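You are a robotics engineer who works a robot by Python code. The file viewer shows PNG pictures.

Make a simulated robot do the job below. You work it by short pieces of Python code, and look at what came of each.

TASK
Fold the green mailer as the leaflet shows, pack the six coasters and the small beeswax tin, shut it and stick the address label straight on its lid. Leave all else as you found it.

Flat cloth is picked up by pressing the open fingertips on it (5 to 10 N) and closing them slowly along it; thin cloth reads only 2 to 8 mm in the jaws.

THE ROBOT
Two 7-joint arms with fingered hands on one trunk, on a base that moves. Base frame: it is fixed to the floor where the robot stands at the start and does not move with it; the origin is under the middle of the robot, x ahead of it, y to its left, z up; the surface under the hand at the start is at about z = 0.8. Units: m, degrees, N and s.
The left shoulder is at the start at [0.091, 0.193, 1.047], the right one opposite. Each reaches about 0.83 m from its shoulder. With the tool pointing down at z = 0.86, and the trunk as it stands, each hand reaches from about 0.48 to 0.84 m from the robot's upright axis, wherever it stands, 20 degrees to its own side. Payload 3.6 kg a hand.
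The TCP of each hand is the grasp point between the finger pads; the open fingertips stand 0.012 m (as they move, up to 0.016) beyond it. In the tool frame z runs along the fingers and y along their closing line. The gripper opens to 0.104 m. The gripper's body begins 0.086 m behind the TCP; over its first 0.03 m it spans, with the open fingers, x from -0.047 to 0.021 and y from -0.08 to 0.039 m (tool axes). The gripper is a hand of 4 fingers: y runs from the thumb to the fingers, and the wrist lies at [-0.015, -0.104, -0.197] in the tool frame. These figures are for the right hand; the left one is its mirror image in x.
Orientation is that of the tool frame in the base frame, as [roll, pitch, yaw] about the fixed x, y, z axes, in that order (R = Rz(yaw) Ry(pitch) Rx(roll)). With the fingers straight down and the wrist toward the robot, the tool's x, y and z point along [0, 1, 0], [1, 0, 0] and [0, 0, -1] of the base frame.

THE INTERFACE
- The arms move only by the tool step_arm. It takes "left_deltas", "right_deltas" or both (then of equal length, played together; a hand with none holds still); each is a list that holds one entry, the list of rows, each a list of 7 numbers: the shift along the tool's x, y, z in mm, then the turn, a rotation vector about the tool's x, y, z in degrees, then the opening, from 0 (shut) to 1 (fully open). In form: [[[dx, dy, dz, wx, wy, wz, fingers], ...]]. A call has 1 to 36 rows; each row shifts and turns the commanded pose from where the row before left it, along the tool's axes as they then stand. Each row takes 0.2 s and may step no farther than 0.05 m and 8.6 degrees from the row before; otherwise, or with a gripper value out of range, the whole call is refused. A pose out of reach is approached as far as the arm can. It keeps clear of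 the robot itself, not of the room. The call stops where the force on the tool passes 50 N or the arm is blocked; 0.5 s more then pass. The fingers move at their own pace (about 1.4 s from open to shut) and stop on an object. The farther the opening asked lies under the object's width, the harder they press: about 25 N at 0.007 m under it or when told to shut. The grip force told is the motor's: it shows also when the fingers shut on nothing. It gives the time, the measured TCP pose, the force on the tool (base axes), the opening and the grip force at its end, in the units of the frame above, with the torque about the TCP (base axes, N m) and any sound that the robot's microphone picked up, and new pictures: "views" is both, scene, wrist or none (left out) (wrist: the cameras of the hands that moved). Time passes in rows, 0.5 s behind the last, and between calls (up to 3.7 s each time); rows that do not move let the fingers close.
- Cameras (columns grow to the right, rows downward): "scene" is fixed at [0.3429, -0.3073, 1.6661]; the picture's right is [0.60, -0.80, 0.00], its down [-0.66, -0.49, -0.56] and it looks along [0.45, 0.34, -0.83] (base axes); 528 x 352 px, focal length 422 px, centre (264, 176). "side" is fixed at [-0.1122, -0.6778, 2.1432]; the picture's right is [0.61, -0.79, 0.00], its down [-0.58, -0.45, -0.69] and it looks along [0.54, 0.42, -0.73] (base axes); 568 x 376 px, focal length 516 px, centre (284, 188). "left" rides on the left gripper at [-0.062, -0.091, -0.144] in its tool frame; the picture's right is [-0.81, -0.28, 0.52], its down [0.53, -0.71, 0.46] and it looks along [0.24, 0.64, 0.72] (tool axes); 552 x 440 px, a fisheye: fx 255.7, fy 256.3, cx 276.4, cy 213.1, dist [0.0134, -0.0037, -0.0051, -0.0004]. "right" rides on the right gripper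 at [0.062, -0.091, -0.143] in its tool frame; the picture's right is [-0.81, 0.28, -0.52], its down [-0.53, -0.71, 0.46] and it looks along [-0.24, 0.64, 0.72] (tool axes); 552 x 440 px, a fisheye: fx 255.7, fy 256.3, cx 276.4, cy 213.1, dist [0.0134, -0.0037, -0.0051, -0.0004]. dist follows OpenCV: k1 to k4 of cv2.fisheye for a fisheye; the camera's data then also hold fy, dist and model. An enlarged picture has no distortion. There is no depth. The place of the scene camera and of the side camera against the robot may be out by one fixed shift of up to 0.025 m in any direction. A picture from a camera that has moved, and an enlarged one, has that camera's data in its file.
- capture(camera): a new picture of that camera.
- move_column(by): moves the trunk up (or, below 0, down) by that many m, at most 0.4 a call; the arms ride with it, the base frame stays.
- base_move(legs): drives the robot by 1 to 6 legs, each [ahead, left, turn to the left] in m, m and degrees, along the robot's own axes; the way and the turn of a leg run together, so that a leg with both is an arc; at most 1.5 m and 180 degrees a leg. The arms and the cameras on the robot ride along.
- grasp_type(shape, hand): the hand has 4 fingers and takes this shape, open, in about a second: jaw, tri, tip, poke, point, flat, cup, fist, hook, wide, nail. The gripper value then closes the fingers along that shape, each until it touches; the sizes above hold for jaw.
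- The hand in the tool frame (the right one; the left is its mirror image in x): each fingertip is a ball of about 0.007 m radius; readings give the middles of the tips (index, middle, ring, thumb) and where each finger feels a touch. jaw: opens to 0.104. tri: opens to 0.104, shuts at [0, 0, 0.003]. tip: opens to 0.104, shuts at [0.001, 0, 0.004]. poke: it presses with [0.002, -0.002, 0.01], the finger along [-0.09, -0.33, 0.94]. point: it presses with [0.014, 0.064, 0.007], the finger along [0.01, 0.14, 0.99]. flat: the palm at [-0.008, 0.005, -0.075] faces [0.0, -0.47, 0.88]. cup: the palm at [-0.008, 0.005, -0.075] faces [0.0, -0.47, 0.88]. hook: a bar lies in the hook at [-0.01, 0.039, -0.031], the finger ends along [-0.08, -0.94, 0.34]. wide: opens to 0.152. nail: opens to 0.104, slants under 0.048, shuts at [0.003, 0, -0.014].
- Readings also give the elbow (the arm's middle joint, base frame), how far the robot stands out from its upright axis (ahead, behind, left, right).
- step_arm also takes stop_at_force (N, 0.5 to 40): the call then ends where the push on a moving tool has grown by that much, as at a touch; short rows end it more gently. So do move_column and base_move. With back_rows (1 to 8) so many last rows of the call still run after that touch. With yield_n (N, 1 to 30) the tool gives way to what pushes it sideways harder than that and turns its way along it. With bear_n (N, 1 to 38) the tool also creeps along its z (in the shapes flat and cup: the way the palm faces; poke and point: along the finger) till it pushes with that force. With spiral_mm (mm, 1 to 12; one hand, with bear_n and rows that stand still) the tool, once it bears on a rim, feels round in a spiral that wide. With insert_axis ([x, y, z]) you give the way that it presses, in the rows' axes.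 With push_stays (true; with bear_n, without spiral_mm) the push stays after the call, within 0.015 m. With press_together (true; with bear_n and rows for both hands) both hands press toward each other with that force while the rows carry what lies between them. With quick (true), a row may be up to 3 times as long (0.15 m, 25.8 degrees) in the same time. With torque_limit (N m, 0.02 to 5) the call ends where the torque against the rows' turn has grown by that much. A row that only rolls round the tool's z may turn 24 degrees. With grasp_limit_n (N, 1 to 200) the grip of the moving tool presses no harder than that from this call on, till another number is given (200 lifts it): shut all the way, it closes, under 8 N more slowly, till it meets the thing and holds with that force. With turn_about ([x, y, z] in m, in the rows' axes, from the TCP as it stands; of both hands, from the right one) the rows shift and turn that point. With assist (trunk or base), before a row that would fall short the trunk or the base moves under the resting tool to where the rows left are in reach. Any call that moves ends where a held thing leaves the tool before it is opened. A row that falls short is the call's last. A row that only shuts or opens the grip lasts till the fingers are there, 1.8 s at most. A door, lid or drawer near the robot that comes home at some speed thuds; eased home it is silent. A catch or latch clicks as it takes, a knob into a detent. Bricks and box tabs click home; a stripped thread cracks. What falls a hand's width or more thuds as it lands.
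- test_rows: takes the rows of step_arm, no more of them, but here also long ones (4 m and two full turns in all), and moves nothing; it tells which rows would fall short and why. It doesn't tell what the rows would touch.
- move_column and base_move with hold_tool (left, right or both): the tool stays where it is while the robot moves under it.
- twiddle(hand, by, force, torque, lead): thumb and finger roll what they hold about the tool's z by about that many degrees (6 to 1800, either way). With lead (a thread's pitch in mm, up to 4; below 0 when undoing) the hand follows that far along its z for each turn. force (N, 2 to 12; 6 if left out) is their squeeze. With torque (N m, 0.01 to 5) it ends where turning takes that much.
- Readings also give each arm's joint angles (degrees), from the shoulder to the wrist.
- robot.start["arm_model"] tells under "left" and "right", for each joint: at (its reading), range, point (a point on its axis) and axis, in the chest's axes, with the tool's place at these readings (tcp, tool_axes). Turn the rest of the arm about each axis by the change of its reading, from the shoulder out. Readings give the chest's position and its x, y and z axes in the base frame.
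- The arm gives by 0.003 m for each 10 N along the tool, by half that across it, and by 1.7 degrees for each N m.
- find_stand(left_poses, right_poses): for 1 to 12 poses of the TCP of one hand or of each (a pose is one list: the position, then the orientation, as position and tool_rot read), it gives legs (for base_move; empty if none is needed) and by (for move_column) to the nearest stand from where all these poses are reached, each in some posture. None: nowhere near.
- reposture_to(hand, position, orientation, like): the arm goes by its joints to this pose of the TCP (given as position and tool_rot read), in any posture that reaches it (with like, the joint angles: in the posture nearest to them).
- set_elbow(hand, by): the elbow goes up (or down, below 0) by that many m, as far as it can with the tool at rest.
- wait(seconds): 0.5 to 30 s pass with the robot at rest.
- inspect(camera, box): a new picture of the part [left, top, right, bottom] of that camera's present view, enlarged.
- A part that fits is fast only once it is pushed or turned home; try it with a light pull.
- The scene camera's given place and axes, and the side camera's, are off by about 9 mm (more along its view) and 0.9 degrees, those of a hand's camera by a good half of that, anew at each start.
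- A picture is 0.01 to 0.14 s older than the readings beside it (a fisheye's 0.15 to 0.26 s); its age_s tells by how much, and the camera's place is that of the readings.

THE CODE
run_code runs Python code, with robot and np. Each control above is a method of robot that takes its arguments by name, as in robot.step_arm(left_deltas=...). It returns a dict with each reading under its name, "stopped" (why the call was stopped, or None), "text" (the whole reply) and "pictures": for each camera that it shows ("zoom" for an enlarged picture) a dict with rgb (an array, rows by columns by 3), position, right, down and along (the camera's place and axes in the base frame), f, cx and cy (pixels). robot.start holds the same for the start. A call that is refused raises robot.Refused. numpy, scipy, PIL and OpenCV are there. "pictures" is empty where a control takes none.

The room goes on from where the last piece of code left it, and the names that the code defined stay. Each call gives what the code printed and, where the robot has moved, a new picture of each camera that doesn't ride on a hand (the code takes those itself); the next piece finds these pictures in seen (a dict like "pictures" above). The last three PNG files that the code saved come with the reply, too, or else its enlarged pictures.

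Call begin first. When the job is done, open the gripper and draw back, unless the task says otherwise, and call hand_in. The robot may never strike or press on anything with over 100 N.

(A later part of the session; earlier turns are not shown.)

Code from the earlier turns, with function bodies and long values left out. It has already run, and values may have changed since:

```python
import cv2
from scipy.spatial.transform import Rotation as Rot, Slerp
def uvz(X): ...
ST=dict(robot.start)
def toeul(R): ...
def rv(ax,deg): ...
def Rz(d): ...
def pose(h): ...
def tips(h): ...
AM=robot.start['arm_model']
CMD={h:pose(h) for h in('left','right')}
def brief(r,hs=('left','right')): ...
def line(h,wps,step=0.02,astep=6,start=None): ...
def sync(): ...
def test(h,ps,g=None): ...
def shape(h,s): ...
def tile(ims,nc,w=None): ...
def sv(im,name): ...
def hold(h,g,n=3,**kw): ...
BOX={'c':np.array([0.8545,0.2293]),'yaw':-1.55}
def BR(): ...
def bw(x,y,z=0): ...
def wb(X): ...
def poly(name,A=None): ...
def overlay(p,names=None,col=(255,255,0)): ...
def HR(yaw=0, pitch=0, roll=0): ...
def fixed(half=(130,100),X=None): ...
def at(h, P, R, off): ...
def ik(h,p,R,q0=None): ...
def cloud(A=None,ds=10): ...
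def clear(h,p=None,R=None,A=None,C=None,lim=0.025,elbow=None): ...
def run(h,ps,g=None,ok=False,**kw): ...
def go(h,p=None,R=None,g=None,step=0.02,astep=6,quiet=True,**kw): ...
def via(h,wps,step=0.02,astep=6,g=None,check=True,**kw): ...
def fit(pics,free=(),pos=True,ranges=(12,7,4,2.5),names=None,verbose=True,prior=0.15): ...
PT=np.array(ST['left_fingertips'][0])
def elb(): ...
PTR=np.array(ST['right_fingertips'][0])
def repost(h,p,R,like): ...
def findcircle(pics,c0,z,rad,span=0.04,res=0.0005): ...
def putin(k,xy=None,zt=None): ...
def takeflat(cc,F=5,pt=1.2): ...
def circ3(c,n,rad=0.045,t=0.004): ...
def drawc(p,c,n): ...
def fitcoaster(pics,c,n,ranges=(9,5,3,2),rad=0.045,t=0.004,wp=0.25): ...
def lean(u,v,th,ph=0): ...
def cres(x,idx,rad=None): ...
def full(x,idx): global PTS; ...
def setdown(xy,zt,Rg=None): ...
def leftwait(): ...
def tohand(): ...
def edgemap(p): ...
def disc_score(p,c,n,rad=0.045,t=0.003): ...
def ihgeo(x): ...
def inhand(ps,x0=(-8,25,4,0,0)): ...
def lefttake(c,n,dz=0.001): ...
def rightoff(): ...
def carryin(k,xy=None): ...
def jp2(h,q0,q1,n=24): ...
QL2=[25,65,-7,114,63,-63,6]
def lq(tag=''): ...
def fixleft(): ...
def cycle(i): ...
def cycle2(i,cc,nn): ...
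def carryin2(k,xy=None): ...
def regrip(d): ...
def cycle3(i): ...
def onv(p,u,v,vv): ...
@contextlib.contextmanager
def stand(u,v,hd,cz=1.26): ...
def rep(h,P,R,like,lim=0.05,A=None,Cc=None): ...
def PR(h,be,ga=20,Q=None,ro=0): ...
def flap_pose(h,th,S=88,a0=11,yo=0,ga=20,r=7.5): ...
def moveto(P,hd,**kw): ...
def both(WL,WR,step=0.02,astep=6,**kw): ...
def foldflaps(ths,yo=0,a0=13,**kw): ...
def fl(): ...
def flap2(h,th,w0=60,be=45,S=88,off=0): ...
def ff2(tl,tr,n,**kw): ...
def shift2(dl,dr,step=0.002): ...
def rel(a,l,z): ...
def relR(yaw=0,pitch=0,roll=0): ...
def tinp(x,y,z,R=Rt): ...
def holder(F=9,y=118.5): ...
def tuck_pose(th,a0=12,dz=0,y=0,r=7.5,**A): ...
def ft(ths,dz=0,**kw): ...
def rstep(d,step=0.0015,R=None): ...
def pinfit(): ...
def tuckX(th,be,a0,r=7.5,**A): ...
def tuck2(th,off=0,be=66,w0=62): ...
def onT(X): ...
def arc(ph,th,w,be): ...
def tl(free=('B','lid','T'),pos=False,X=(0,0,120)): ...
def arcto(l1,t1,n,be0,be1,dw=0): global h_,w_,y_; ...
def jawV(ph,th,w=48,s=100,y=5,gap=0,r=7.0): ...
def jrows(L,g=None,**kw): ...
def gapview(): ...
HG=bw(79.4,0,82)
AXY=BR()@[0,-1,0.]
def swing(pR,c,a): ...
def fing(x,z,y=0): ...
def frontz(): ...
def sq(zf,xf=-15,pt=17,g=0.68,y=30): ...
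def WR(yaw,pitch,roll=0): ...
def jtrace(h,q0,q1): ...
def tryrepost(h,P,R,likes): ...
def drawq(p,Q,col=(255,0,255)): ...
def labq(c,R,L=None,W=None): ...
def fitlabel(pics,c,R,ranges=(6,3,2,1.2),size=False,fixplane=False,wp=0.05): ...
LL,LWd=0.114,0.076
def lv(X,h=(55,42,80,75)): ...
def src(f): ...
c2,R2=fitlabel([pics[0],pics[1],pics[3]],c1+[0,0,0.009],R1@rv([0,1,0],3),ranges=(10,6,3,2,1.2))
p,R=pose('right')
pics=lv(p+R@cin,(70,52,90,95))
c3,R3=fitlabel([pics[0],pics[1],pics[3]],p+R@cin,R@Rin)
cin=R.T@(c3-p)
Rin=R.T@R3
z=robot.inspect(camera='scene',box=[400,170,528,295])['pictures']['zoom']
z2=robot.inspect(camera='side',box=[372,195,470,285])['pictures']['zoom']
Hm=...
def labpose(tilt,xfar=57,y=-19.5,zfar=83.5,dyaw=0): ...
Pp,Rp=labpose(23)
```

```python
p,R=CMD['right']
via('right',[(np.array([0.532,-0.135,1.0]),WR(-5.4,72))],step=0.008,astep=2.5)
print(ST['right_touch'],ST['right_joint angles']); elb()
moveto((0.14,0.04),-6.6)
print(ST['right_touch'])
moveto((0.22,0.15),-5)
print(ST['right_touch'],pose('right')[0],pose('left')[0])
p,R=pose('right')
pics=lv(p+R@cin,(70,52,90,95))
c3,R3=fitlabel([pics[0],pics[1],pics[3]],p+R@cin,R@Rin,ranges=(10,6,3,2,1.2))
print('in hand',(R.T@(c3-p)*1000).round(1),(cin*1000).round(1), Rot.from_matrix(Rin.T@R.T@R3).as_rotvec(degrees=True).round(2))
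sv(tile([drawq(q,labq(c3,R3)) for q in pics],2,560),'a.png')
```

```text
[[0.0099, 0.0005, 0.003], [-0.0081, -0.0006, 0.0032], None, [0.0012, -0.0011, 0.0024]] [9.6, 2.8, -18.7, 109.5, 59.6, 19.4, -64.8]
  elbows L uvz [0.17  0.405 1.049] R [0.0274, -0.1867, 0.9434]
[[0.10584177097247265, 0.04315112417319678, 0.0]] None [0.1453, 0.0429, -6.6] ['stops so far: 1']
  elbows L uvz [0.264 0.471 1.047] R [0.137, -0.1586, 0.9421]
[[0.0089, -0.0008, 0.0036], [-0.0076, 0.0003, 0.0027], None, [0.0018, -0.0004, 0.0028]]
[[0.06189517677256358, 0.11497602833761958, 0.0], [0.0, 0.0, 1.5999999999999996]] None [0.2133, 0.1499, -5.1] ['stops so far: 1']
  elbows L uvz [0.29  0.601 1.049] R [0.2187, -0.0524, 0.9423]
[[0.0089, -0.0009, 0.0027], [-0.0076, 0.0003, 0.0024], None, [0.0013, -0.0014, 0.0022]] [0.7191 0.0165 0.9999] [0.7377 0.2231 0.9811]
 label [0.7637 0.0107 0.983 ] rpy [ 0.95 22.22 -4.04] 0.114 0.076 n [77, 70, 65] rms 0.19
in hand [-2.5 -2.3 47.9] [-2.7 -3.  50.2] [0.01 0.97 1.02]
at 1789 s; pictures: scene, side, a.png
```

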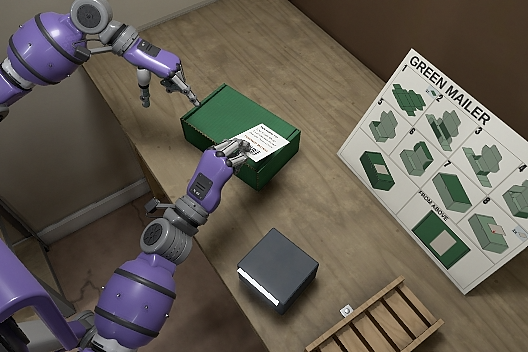

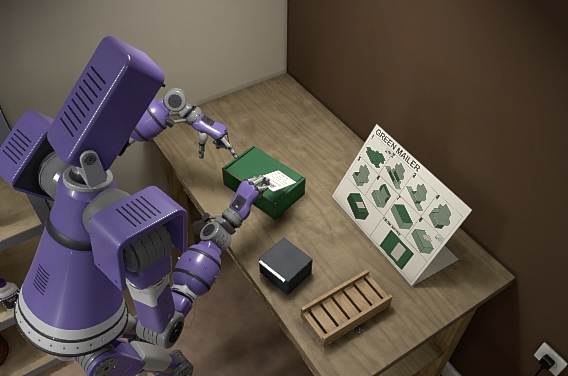

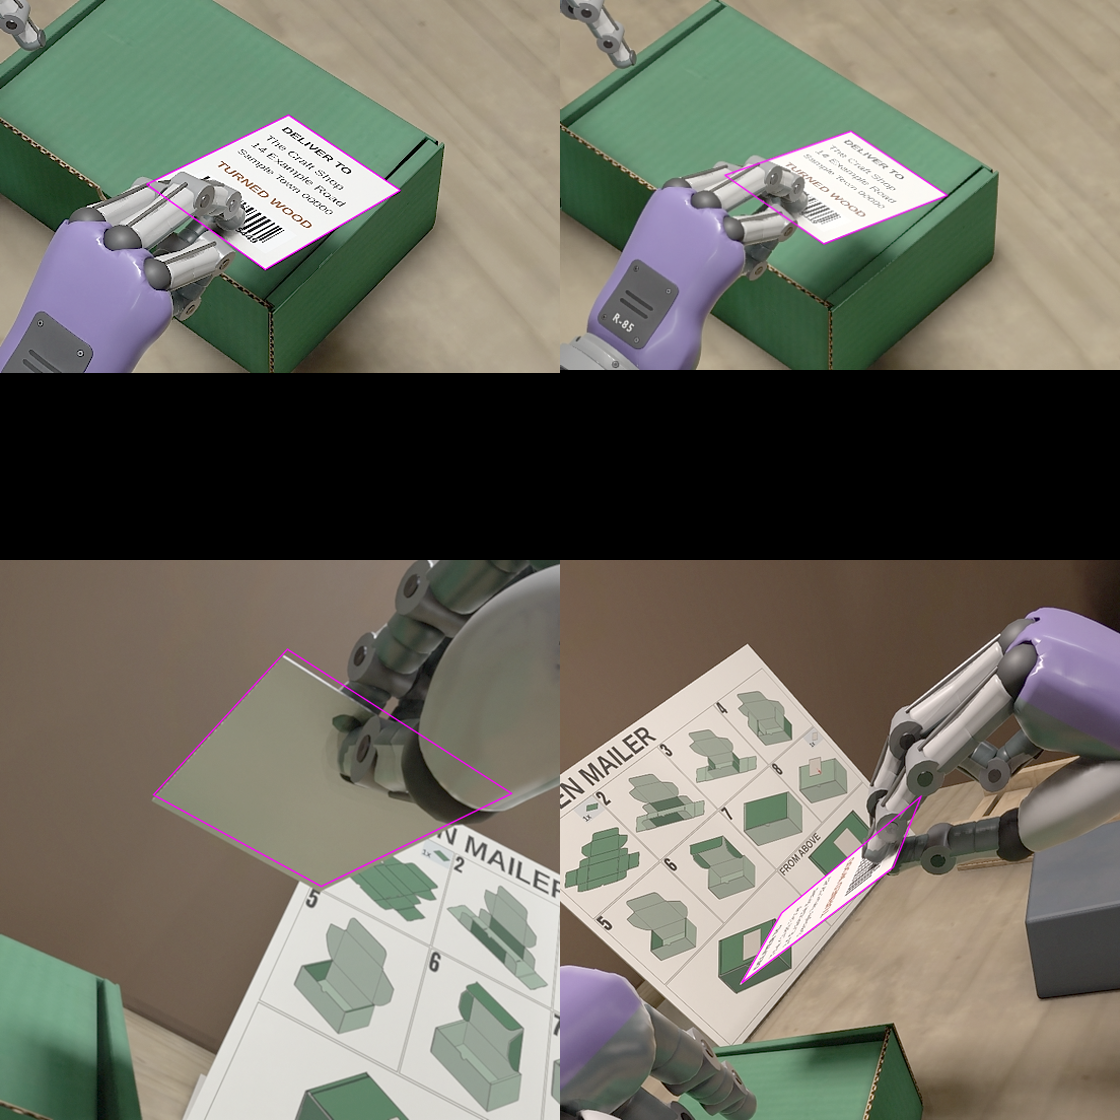

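```python
cin=R.T@(c3-p); Rin=R.T@R3
shape('left','point')
Rl_=HR(-40,12)
via('left',[(at('left',bw(40,50,190),Rl_,PT),Rl_)],step=0.012,astep=3)
ps=fixed((80,62),bw(0,0,50))
b0=(BOX['c'].copy(),BOX['yaw'])
fit(ps,('F','B','lid'),pos=True,ranges=(4,2.5,2))
print(b0)
sv(tile([overlay(q,['lid','F','B','Wl','Wr']) for q in ps],1,900),'b.png')
Pp,Rp=labpose(23,zfar=83.5+20)
via('right',[(Pp+[0,0,0.03],Rp),(Pp,Rp)],step=0.01,astep=2.5)
p,R=pose('right')
pics=lv(p+R@cin,(60,46,90,95))
c3,R3=fitlabel([pics[0],pics[1],pics[3]],p+R@cin,R@Rin,ranges=(10,6,3,2,1.2))
print(wb(labq(c3,R3)).round(1),toeul(BR().T@R3))
sv(tile([drawq(q,labq(c3,R3)) for q in pics],2,560),'a.png')
print(ST['right_joint angles'],ST['left_joint angles'])
```

```text
fit [0.8397 0.1245] -3.61 {'F': 88.9, 'B': 89.4, 'lid': 91.2} n 747 inl 600
(array([0.8398, 0.1248]), -3.7518067930799006)
 label [0.8405 0.1032 0.928 ] rpy [-0.51 23.48 -3.88] 0.114 0.076 n [74, 72, 39] rms 0.12
[[ 54.5  16.6 104.2]
 [ 54.5 -59.4 104.8]
 [-50.1 -59.  150.2]
 [-50.   17.  149.6]] [-0.5089 23.4826 -0.2658]
[31.6, 0.7, -38.7, 77.3, 65.5, 40.7, -63.2] [61.1, 24.8, -24.6, 81.7, 53.3, -65.4, -19.1]
at 1799 s; pictures: scene, side, b.png, a.png
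```

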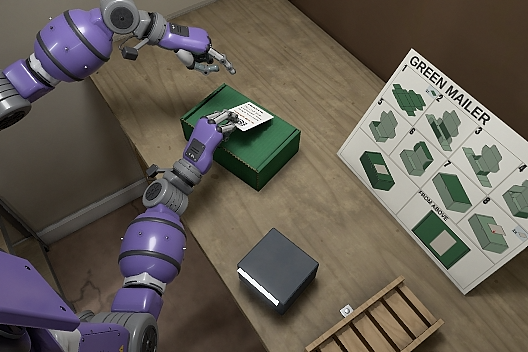

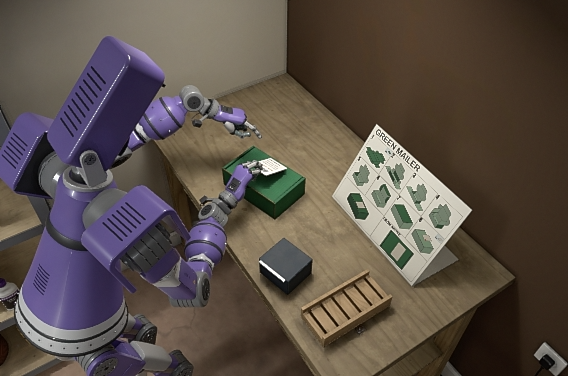

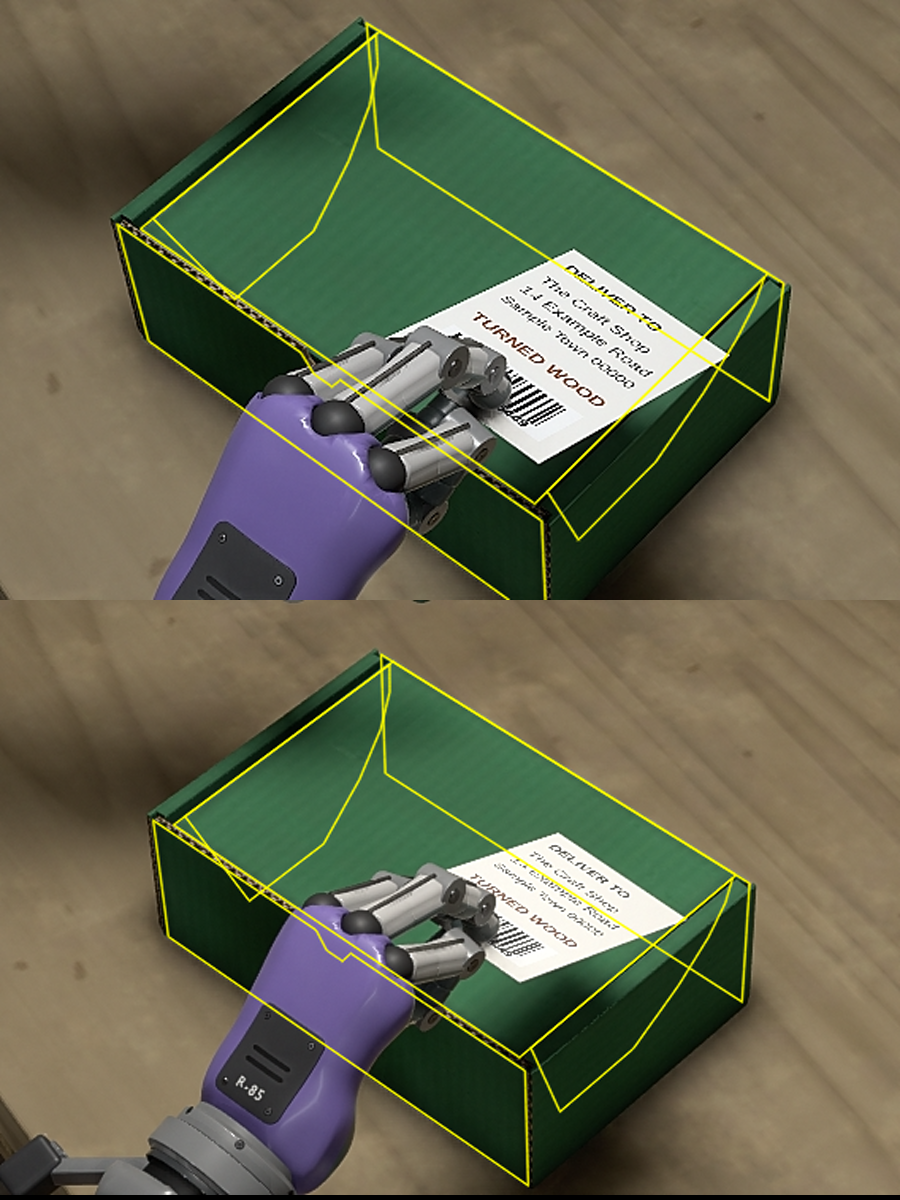

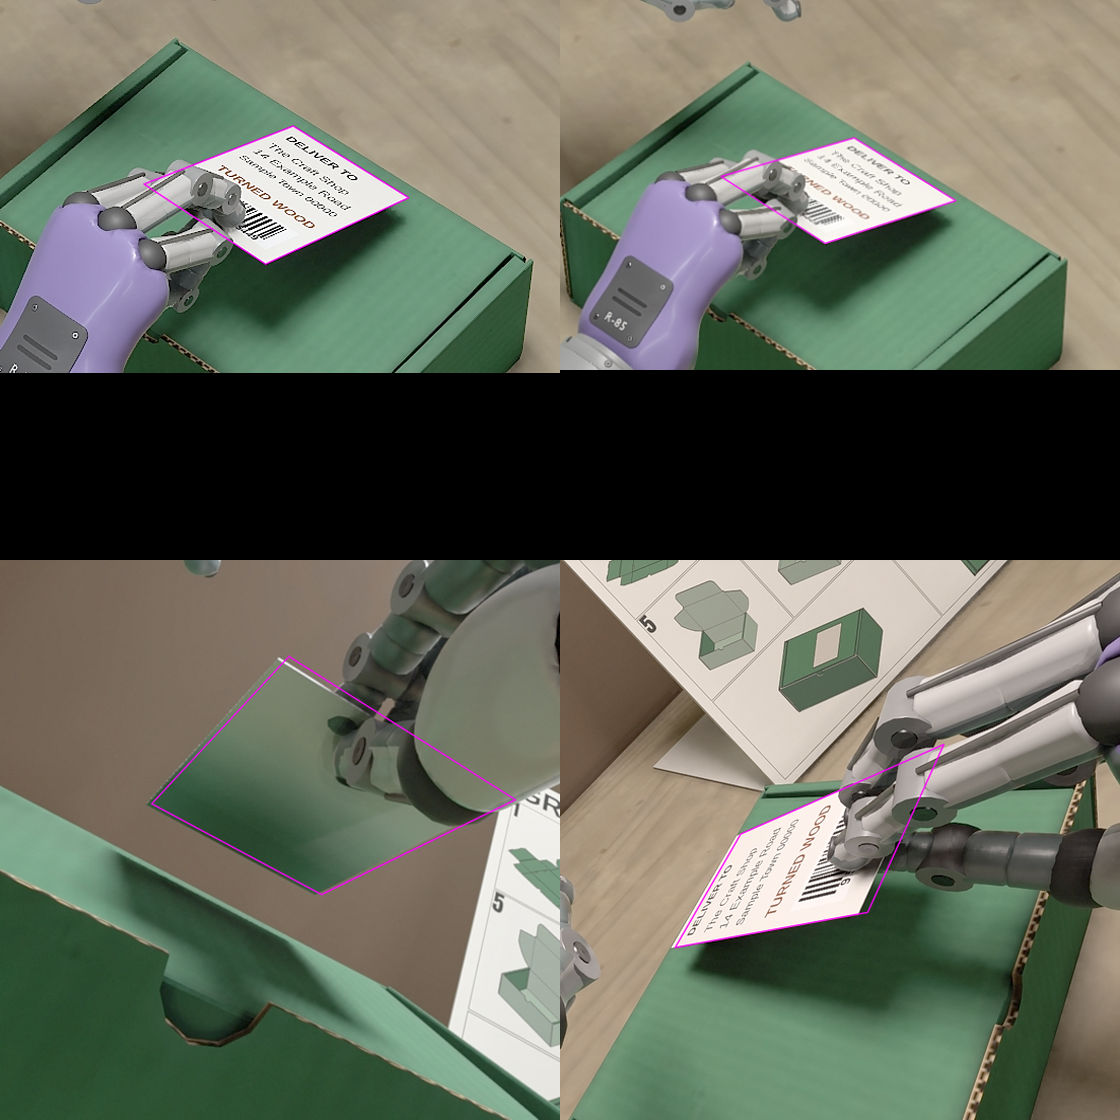

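```python
def meas(rg=(4,2.5,1.5,1.0),show=True,use=(0,1,3),guess=None):
    global c3,R3,pics
    p,R=pose('right'); g=(p+R@cin,R@Rin) if guess is None else guess
    pics=lv(g[0],(55,42,90,95))
    c3,R3=fitlabel([pics[i] for i in use],g[0],g[1],ranges=rg)
    Qb=wb(labq(c3,R3)); print('  far',Qb[:2].mean(0).round(1),'near',Qb[2:].mean(0).round(1),'rpy',np.round(toeul(BR().T@R3),2))
    if show: sv(tile([drawq(q,labq(c3,R3)) for q in pics],2,560),'a.png')
def rebase():
    global cin,Rin
    p,R=CMD['right']; cin=R.T@(c3-p); Rin=R.T@R3
rebase()
Pp,Rp=labpose(23,xfar=57.5,y=-19,zfar=83.5+4.5)
via('right',[(Pp,Rp)],step=0.004,astep=1)
meas(); print(ST['right_wrist_force'])
```

```text
label [0.844  0.1051 0.9114] rpy [-0.22 23.11 -3.71] 0.114 0.076 n [74, 73, 39] rms 0.14
  far [ 58.  -19.2  88.2] near [-46.9 -19.  133. ] rpy [-0.22 23.11 -0.1 ]
[0.2, -0.2, -0.2]
at 1800 s; pictures: scene, side, a.png
```

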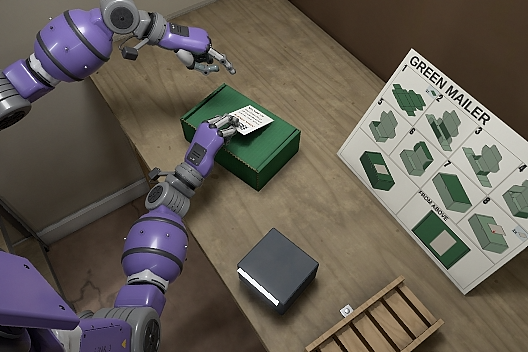

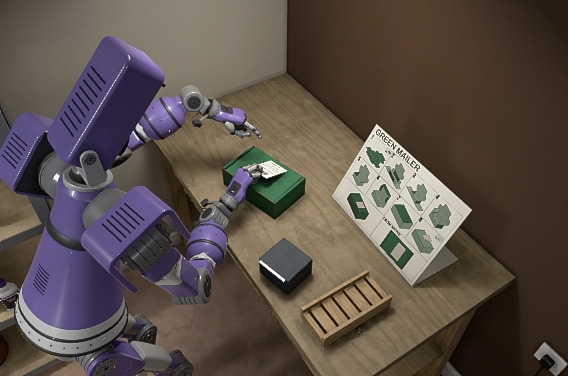

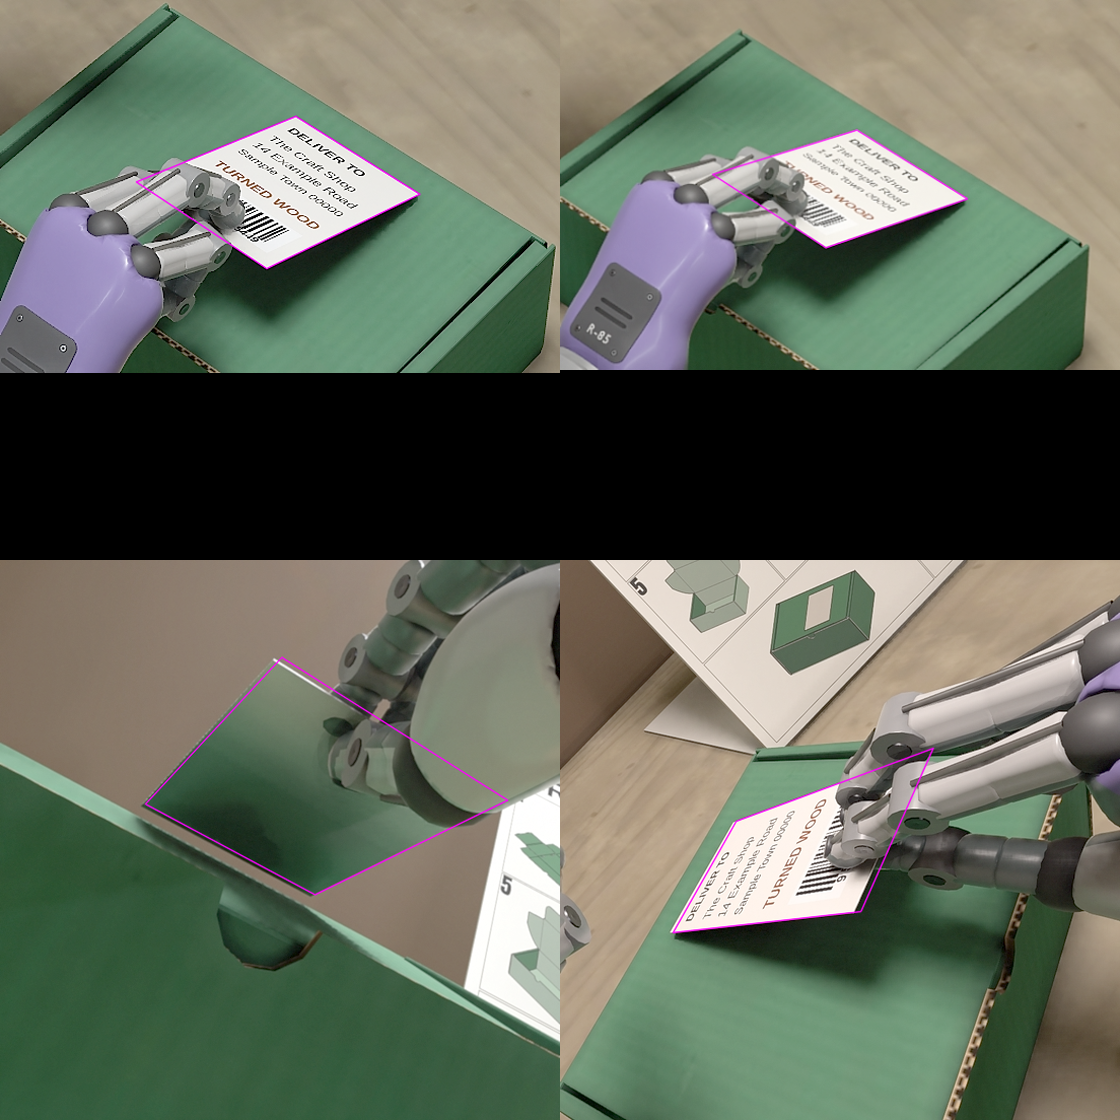

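```python
rebase()
Pp,Rp=labpose(23,xfar=56.5,y=-19,zfar=83.5-2)
via('right',[(Pp,Rp)],step=0.0015,astep=1)
via('left',[(at('left',bw(46,-19,150),Rl_,PT),Rl_),(at('left',bw(46,-19,112),Rl_,PT),Rl_)],step=0.01,astep=3)
meas(); print(ST['right_wrist_force'],ST['left_wrist_force'],wb(tips('left')).round(1),wb(tips('right')).round(1))
```

```text
label [0.8458 0.1071 0.9034] rpy [ 0.41 20.51 -3.7 ] 0.114 0.076 n [52, 57, 34] rms 0.21
  far [ 60.6 -17.   82.7] near [-46.1 -16.8 122.6] rpy [ 0.41 20.51 -0.09]
[-0.5, -0.3, 0.4] [0.9, 0.3, -0.2] [[ 47.1 -17.6 110.3]
 [  1.4  51.6 151.8]
 [  8.6  64.9 155.6]
 [ 16.2   1.9 130. ]] [[ -33.9   -5.8  124.2]
 [ -34.9  -22.6  124.7]
 [-102.3  -39.3  139. ]
 [ -37.9  -13.7  114.2]]
at 1804 s; pictures: scene, side, a.png
```

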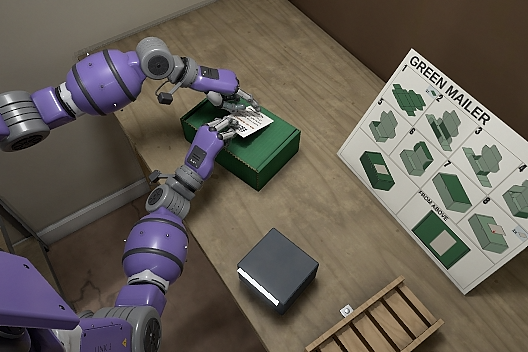

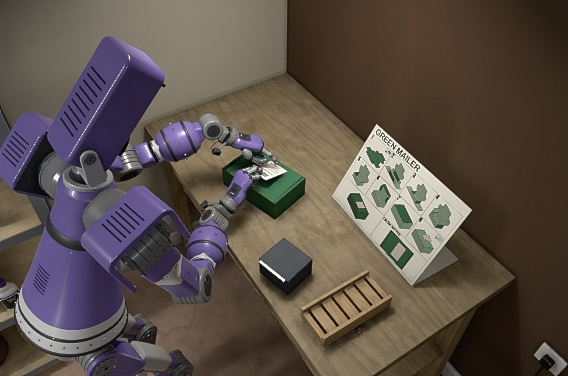

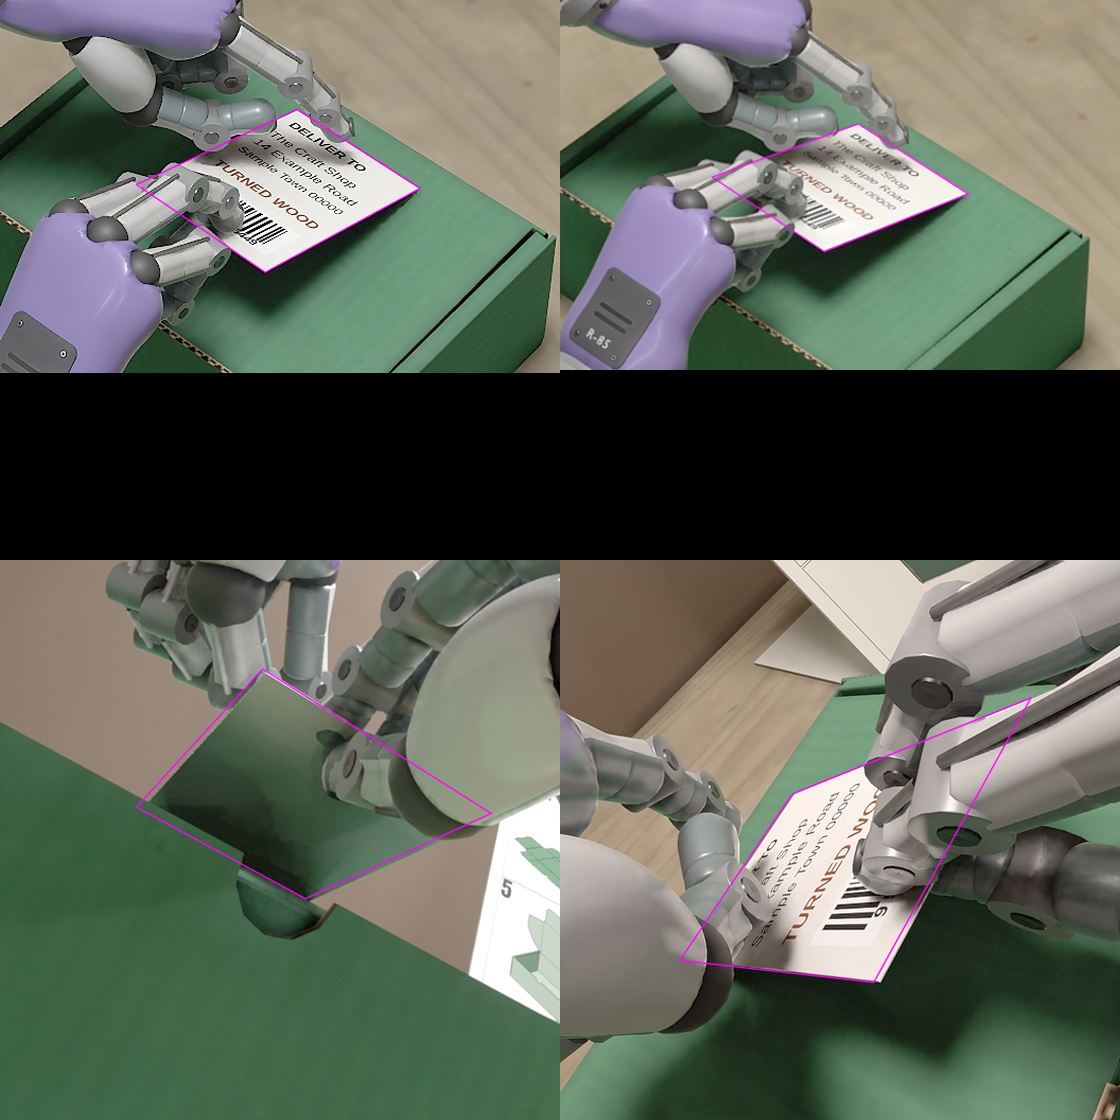

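```python
print(wb(pose('right')[0]),wb(CMD['right'][0]),ST['chest position'])
print(np.array(AM['left']['range']).round())
for yw,pt,rl in [(-40,12,0),(-40,0,0),(-50,5,0),(-60,5,0),(-60,10,0),(-55,5,-10),(-55,5,10),(-70,10,-10),(-70,10,10)]:
    R_=HR(yw,pt,rl); P_=at('left',bw(47,-19,92),R_,PT); q,e=ik('left',P_,R_)
    tp=wb(P_+np.array(ST['left_fingertips'])@R_.T)
    print(yw,pt,rl,q.round(),round(e,1),'thumb',tp[3].round(),'cam',wb(P_+R_@[-0.062,-0.091,-0.144]).round())
```

```text
[-38.8133 -14.5557 121.7   ] [-39.0495 -14.8917 119.1097] [0.2391, 0.1457, 1.2607]
[[ -66.  170.]
 [ -23.  147.]
 [-147.  147.]
 [   2.  144.]
 [-164.  164.]
 [-115.  115.]
 [-172.  172.]]
-40 12 0 [ 58.  15. -30.  69.  46. -52. -22.] 0.0 thumb [ 16.   0. 110.] cam [-122.   59.  200.]
-40 0 0 [ 67.  12. -34.  62.  42. -64. -17.] 0.0 thumb [ 20.  -3. 117.] cam [-101.   42.  235.]
-50 5 0 [ 68.  12. -31.  55.  54. -60. -36.] 0.0 thumb [ 22.   3. 114.] cam [-96.  76. 221.]
-60 5 0 [ 74.   8. -27.  39.  60. -64. -57.] 0.1 thumb [ 26.   7. 114.] cam [-77. 100. 221.]
-60 10 0 [ 72.   9. -24.  40.  64. -61. -61.] 0.1 thumb [ 25.   9. 112.] cam [-83. 109. 206.]
-55 5 -10 [ 81.   4. -21.  22.  62. -65. -59.] 0.2 thumb [ 27.   8. 115.] cam [-67. 103. 227.]
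-55 5 10 [ 66.  14. -35.  61.  50. -57. -38.] 0.0 thumb [ 20.   3. 113.] cam [-106.   74.  210.]
-70 10 -10 [ 85.   5. -35.  11.  85. -64. -80.] 28.4 thumb [ 34.  14. 112.] cam [-35. 139. 212.]
-70 10 10 [ 72.   9. -25.  40.  65. -60. -74.] 0.1 thumb [ 26.  10. 110.] cam [-81. 119. 195.]
at 1804 s; pictures: none, as the robot has not moved
```

```python
Rl_=HR(-50,-6)
via('left',[(at('left',bw(50,-18,118),HR(-42,8),PT),HR(-42,8)),(at('left',bw(50,-18,116),Rl_,PT),Rl_),(at('left',bw(50,-18,104),Rl_,PT),Rl_)],step=0.005,astep=2.5)
print(wb(tips('left')).round(1),ST['left_wrist_force'])
p,R=CMD['left']
r=run('left',line('left',[(p+[0,0,-0.014],R)],0.0007),stop_at_force=2)
print(wb(tips('left')).round(1),r.get('left_touch'))
meas(guess=(c3,R3),use=(0,1))
```

```text
[[ 49.7 -18.8 101.1]
 [ 27.   44.  165.4]
 [ 37.2  54.9 170. ]
 [ 27.6  -0.5 131. ]] [0.0, 0.5, 0.4]
  left p [0.8639, 0.1628, 0.9003] e [-174.4, 0.2, 36.7] F [-0.5, -0.2, 1.0] w 0.0 gf 0.0 q [76.5, 8.1, -35.6, 45.0, 50.2, -67.8, -32.8]
  >> ['left_touch: [[-0.0145, 0.062, 0.0047], -, -, -]', 'right_touch: [[0.0073, -0.0011, 0.0031], [-0.0076, -0.0007, 0.0028], -, [0.0004, -0.0011, 0.0028]]', "left joints allow a turn about the tool's z of: [10.0, -100.0]", 'stops so far: 1', "stopped in row 15 (left hand): the force on the tool changed by as much as was asked; the commanded pose now lies on the row's line, as far along as the tool got"]
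[[ 51.4 -17.3  93.7]
 [ 28.5  47.  157.3]
 [ 38.7  57.9 161.9]
 [ 29.3   2.3 123.1]] [[-0.0145, 0.062, 0.0047], None, None, None]
 label [0.8431 0.1046 0.9067] rpy [ 0.04 20.53 -4.15] 0.114 0.076 n [48, 48] rms 0.09
  far [ 58.1 -20.1  86. ] near [-48.7 -19.1 125.9] rpy [ 0.04 20.53 -0.54]
at 1811 s; pictures: scene, side, a.png
```

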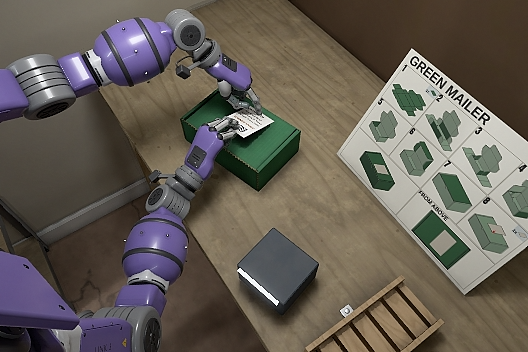

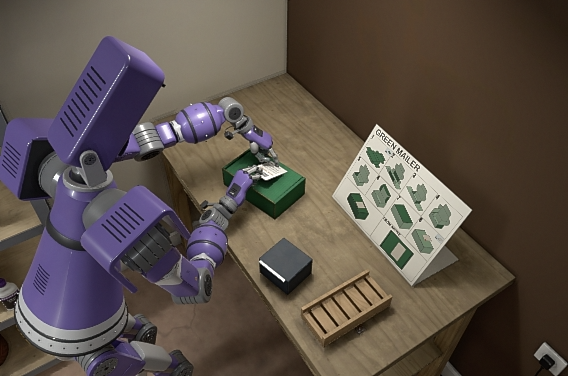

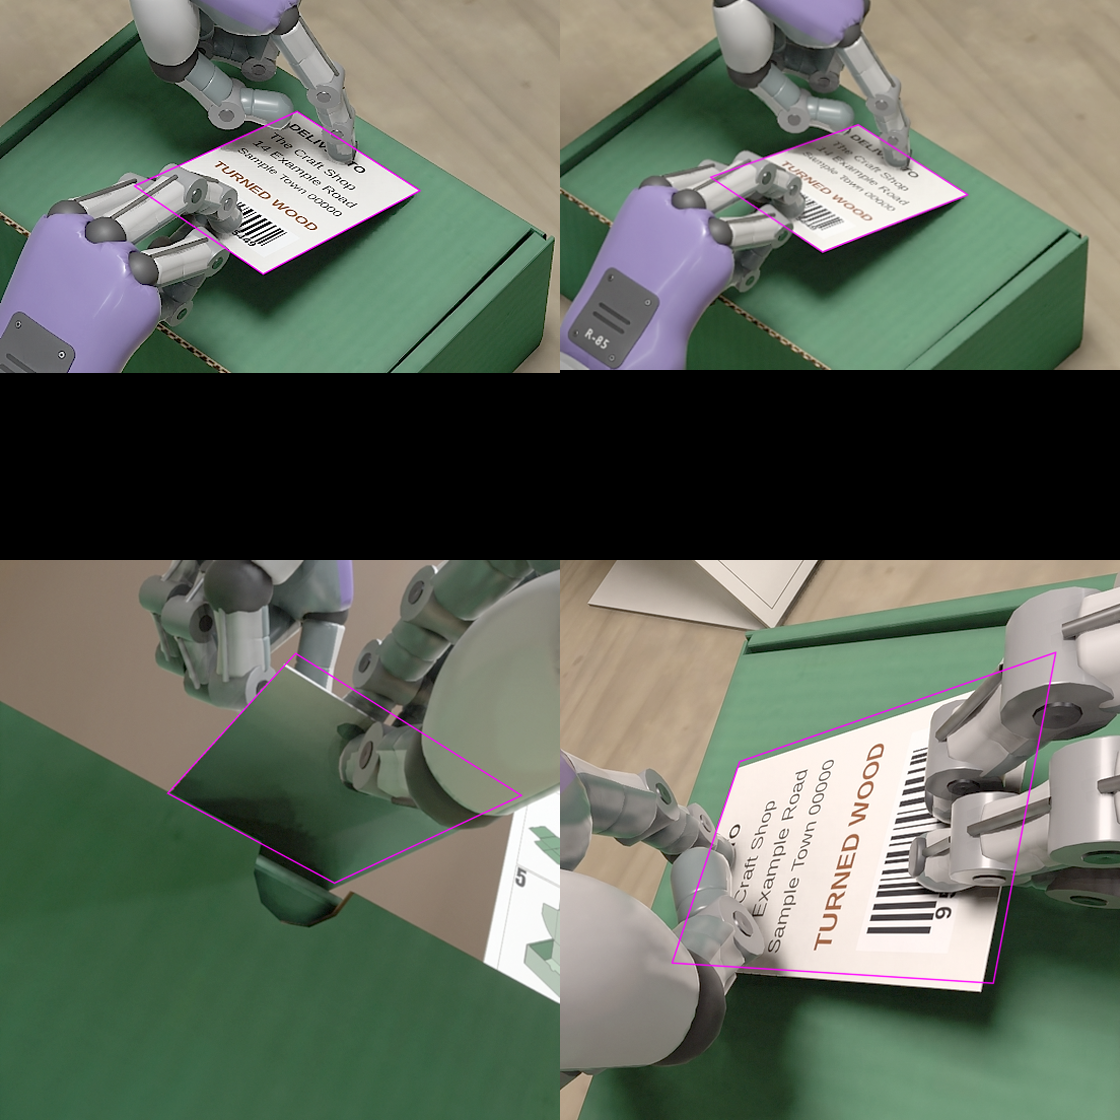

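```python
r=run('left',[CMD['left']]*8,bear_n=3,push_stays=True)
r=hold('right',0.06,4,ok=True); brief(r)
print(wb(tips('right')).round(1),wb(tips('left'))[0].round(1))
meas(guess=(c3,R3),use=(0,1),show=False)
p,R=CMD['right']; TH_=np.array(ST['right_fingertips'][3]); t0=wb(p+R@TH_); print('thumb',t0)
piv=np.array([59,0,84.]); d=t0-piv; rad=np.hypot(d[0],d[2]); a0=np.degrees(np.arctan2(d[2],-d[0])); a1=np.degrees(np.arcsin((102-84)/rad))
ps=[]
for s in np.linspace(0,1,13)[1:]:
    a=np.radians(a0+(a1-a0)*s); Rr=BR()@rv([0,1,0],8*s)@BR().T@R
    ps.append((at('right',bw(piv[0]-rad*np.cos(a),t0[1],piv[2]+rad*np.sin(a)),Rr,TH_),Rr))
print(a0,a1,test('right',ps))
r=run('right',ps,stop_at_force=3); brief(r,['left'])
print(wb(tips('right')).round(1),wb(tips('left'))[0].round(1))
Rg=BR()@rv([0,1,0],14.5); meas(rg=(8,4,2.5,1.5,1),guess=(bw(59,-19,84)-Rg[:,0]*LL/2,Rg),use=(0,1,3))
```

```text
left p [0.8634, 0.1615, 0.9001] e [-174.5, 0.2, 36.6] F [-0.1, 0.1, 3.8] w 0.0959 gf 0.1 q [76.4, 8.0, -35.5, 44.8, 50.3, -67.5, -33.0]
  >> ['left_mean force: [0.28, 0.01, 2.48]', 'left_still pressing with: 3', 'left_touch: [[-0.0168, 0.0664, 0.0053], -, -, -]', 'right_mean force: [-0.16, -0.05, -0.01]', 'right_touch: [[0.0084, 0.0002, 0.0034], [-0.0081, -0.0013, 0.0029], -, [-0.0002, -0.0013, 0.0025]]', "left joints allow a turn about the tool's z of: [10.0, -100.0]", 'stops so far: 1']
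  left p [0.8634, 0.1617, 0.9004] e [-174.5, 0.2, 36.6] F [-0.3, 0.3, 2.7] w 0.0 gf 0.0 q [76.4, 8.1, -35.5, 44.9, 50.3, -67.6, -33.0]
  right p [0.7999, 0.1123, 0.9224] e [108.1, 0.6, 86.6] F [-0.6, -0.2, -0.7] w 0.0069 gf 0.1 q [33.6, 0.6, -41.3, 69.9, 62.1, 45.7, -55.8]
  >> ['left_mean force: [0.56, -0.03, 3.51]', 'left_still pressing with: 3', 'left_touch: [[-0.0174, 0.0634, 0.0049], -, -, -]', 'right_mean force: [-0.03, 0.02, -0.19]', 'right_touch: [-, -, -, [-0.0006, -0.0036, 0.0014]]', "right joints allow a turn about the tool's z of: [60.0, -310.0]", 'stops so far: 1']
[[ -31.4   -7.   128.4]
 [ -33.7  -23.5  128.2]
 [-102.5  -39.3  138.9]
 [ -40.2  -14.7  110.9]] [ 50.6 -17.3  93.8]
 label [0.842  0.1043 0.9061] rpy [-0.12 19.24 -4.09] 0.114 0.076 n [49, 46] rms 0.12
  far [ 57.5 -20.4  86.5] near [-50.2 -19.5 124. ] rpy [-0.12 19.24 -0.48]
thumb [-40.3425 -14.8942 108.3809]
13.789128666072914 10.135071144474983 every row is in reach
right fingertips at the last pose, as now bent (base frame): [[0.808, 0.12, 0.922], [0.807, 0.103, 0.921], [0.738, 0.091, 0.941], [0.797, 0.112, 0.905]]
  right p [0.7992, 0.1111, 0.9153] e [116.1, 0.6, 86.9] F [0.4, 0.1, -0.9] w 0.0057 gf 0.0 q [29.9, -1.3, -35.6, 77.0, 71.5, 35.5, -69.0]
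  >> ['left_still pressing with: 3', 'left_touch: [[-0.0161, 0.0652, 0.005], -, -, -]', 'right_touch: [-, -, -, [-0.0001, -0.0028, 0.0008]]', "right joints allow a turn about the tool's z of: [40.0, -310.0]", 'stops so far: 1']
  left p [0.8631, 0.1617, 0.8996] e [-174.5, 0.2, 36.6] F [0.5, -0.1, 1.9] w 0.0961 gf 0.1 q [76.3, 8.1, -35.4, 44.9, 50.3, -67.5, -33.0]
  >> ['left_still pressing with: 3', 'left_touch: [[-0.0161, 0.0652, 0.005], -, -, -]', 'right_touch: [-, -, -, [-0.0001, -0.0028, 0.0008]]', "right joints allow a turn about the tool's z of: [40.0, -310.0]", 'stops so far: 1']
[[ -31.2   -8.2  120.2]
 [ -33.4  -24.7  120.3]
 [-100.   -40.8  140.5]
 [ -42.3  -15.9  103.9]] [ 50.3 -17.4  93. ]
 label [0.8424 0.1055 0.9009] rpy [-0.6  15.89 -4.08] 0.114 0.076 n [52, 43, 39] rms 0.15
  far [ 58.8 -19.2  84.5] near [-50.8 -18.3 115.7] rpy [-0.6  15.89 -0.47]
at 1817 s; pictures: scene, side, a.png
```

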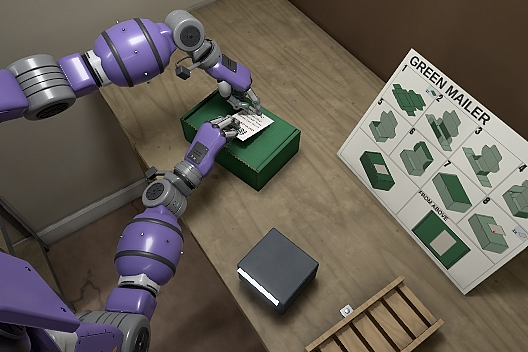

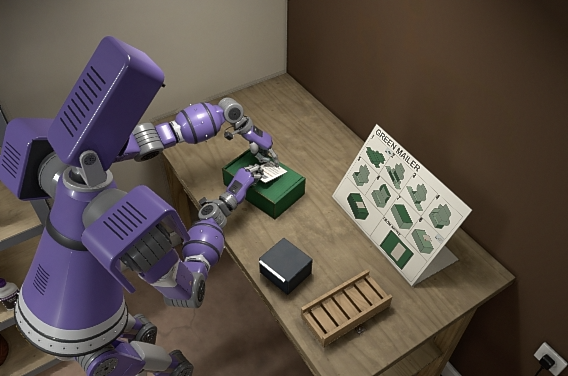

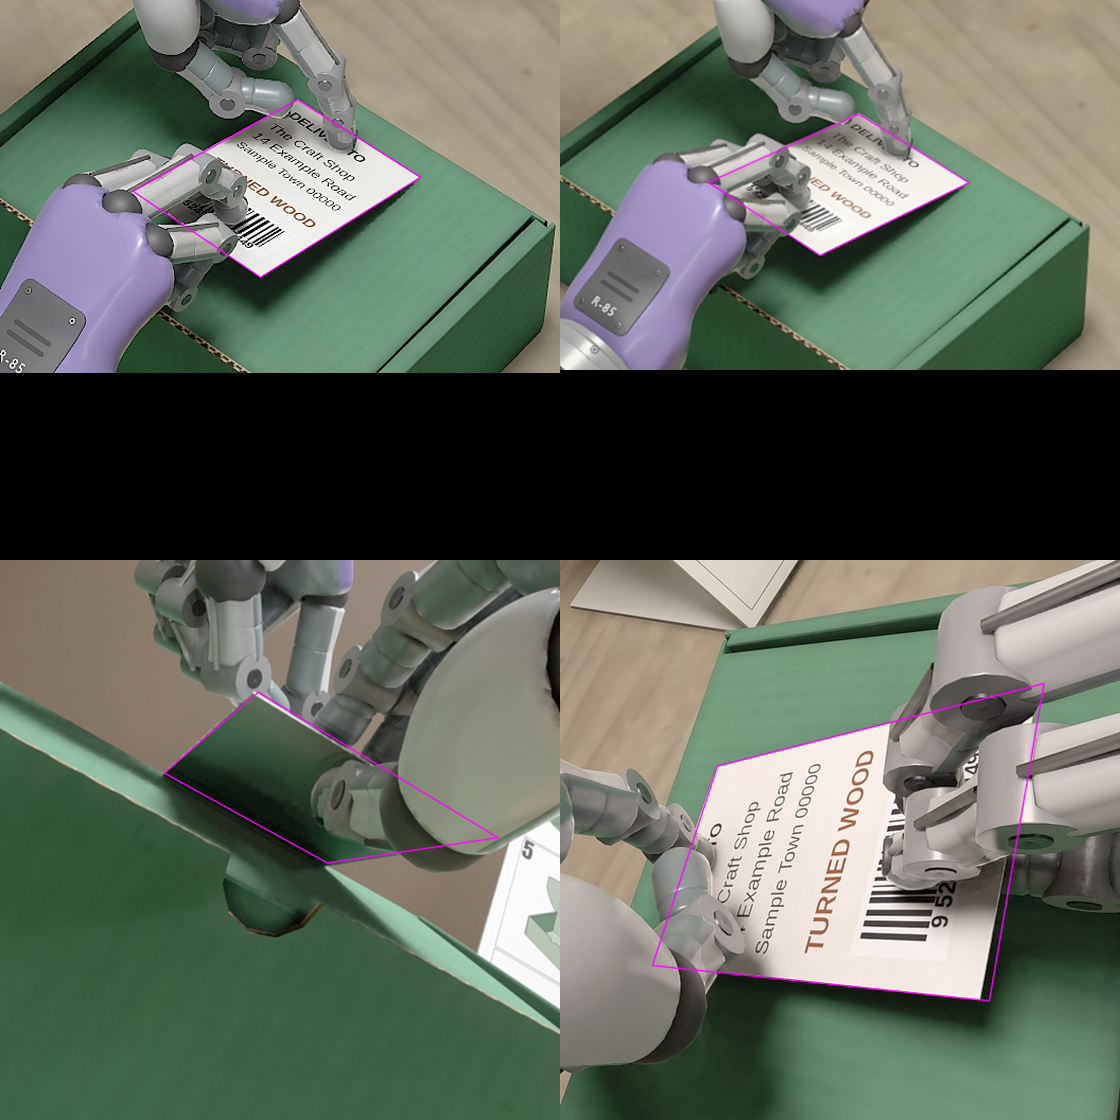

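```python
p,R=CMD['right']; Bm=BR()
ps=line('right',[(p+Bm@[-0.008,0,-0.003],R),(p+Bm@[-0.026,0,-0.0035],R)],0.0012)
r=run('right',ps,stop_at_force=3); brief(r,['left'])
print(wb(tips('right')).round(1),wb(tips('left'))[0].round(1))
Rg=BR()@rv([0,1,0],-1.8); meas(rg=(8,4,2.5,1.5,1),guess=(bw(59,-19,84)-Rg[:,0]*LL/2,Rg),use=(0,1,3))
```

```text
right p [0.774, 0.1123, 0.9112] e [116.1, 0.6, 86.8] F [-0.2, 0.0, 0.8] w 0.007 gf 0.0 q [25.5, -0.4, -36.0, 81.6, 70.5, 36.1, -70.1]
  >> ['left_still pressing with: 3', 'left_touch: [[-0.0115, 0.0654, 0.0053], -, -, -]', "right joints allow a turn about the tool's z of: [40.0, -40.0]", 'stops so far: 1']
  left p [0.8622, 0.1624, 0.897] e [-174.5, 0.2, 36.6] F [-0.5, 0.3, 3.1] w 0.0 gf 0.0 q [76.2, 7.9, -35.4, 44.3, 50.3, -67.0, -33.5]
  >> ['left_still pressing with: 3', 'left_touch: [[-0.0115, 0.0654, 0.0053], -, -, -]', "right joints allow a turn about the tool's z of: [40.0, -40.0]", 'stops so far: 1']
[[ -57.8   -8.1  117.4]
 [ -57.5  -25.5  118.4]
 [-117.   -42.   129. ]
 [ -66.8  -16.8   98.7]] [ 49.3 -16.7  90.4]
 label [0.8414 0.1065 0.8825] rpy [ 0.23 -1.49 -4.  ] 0.114 0.076 n [55, 55, 47] rms 0.16
  far [ 59.8 -18.2  83.1] near [-54.1 -17.5  80.2] rpy [ 0.23 -1.49 -0.39]
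at 1823 s; pictures: scene, side, a.png
```

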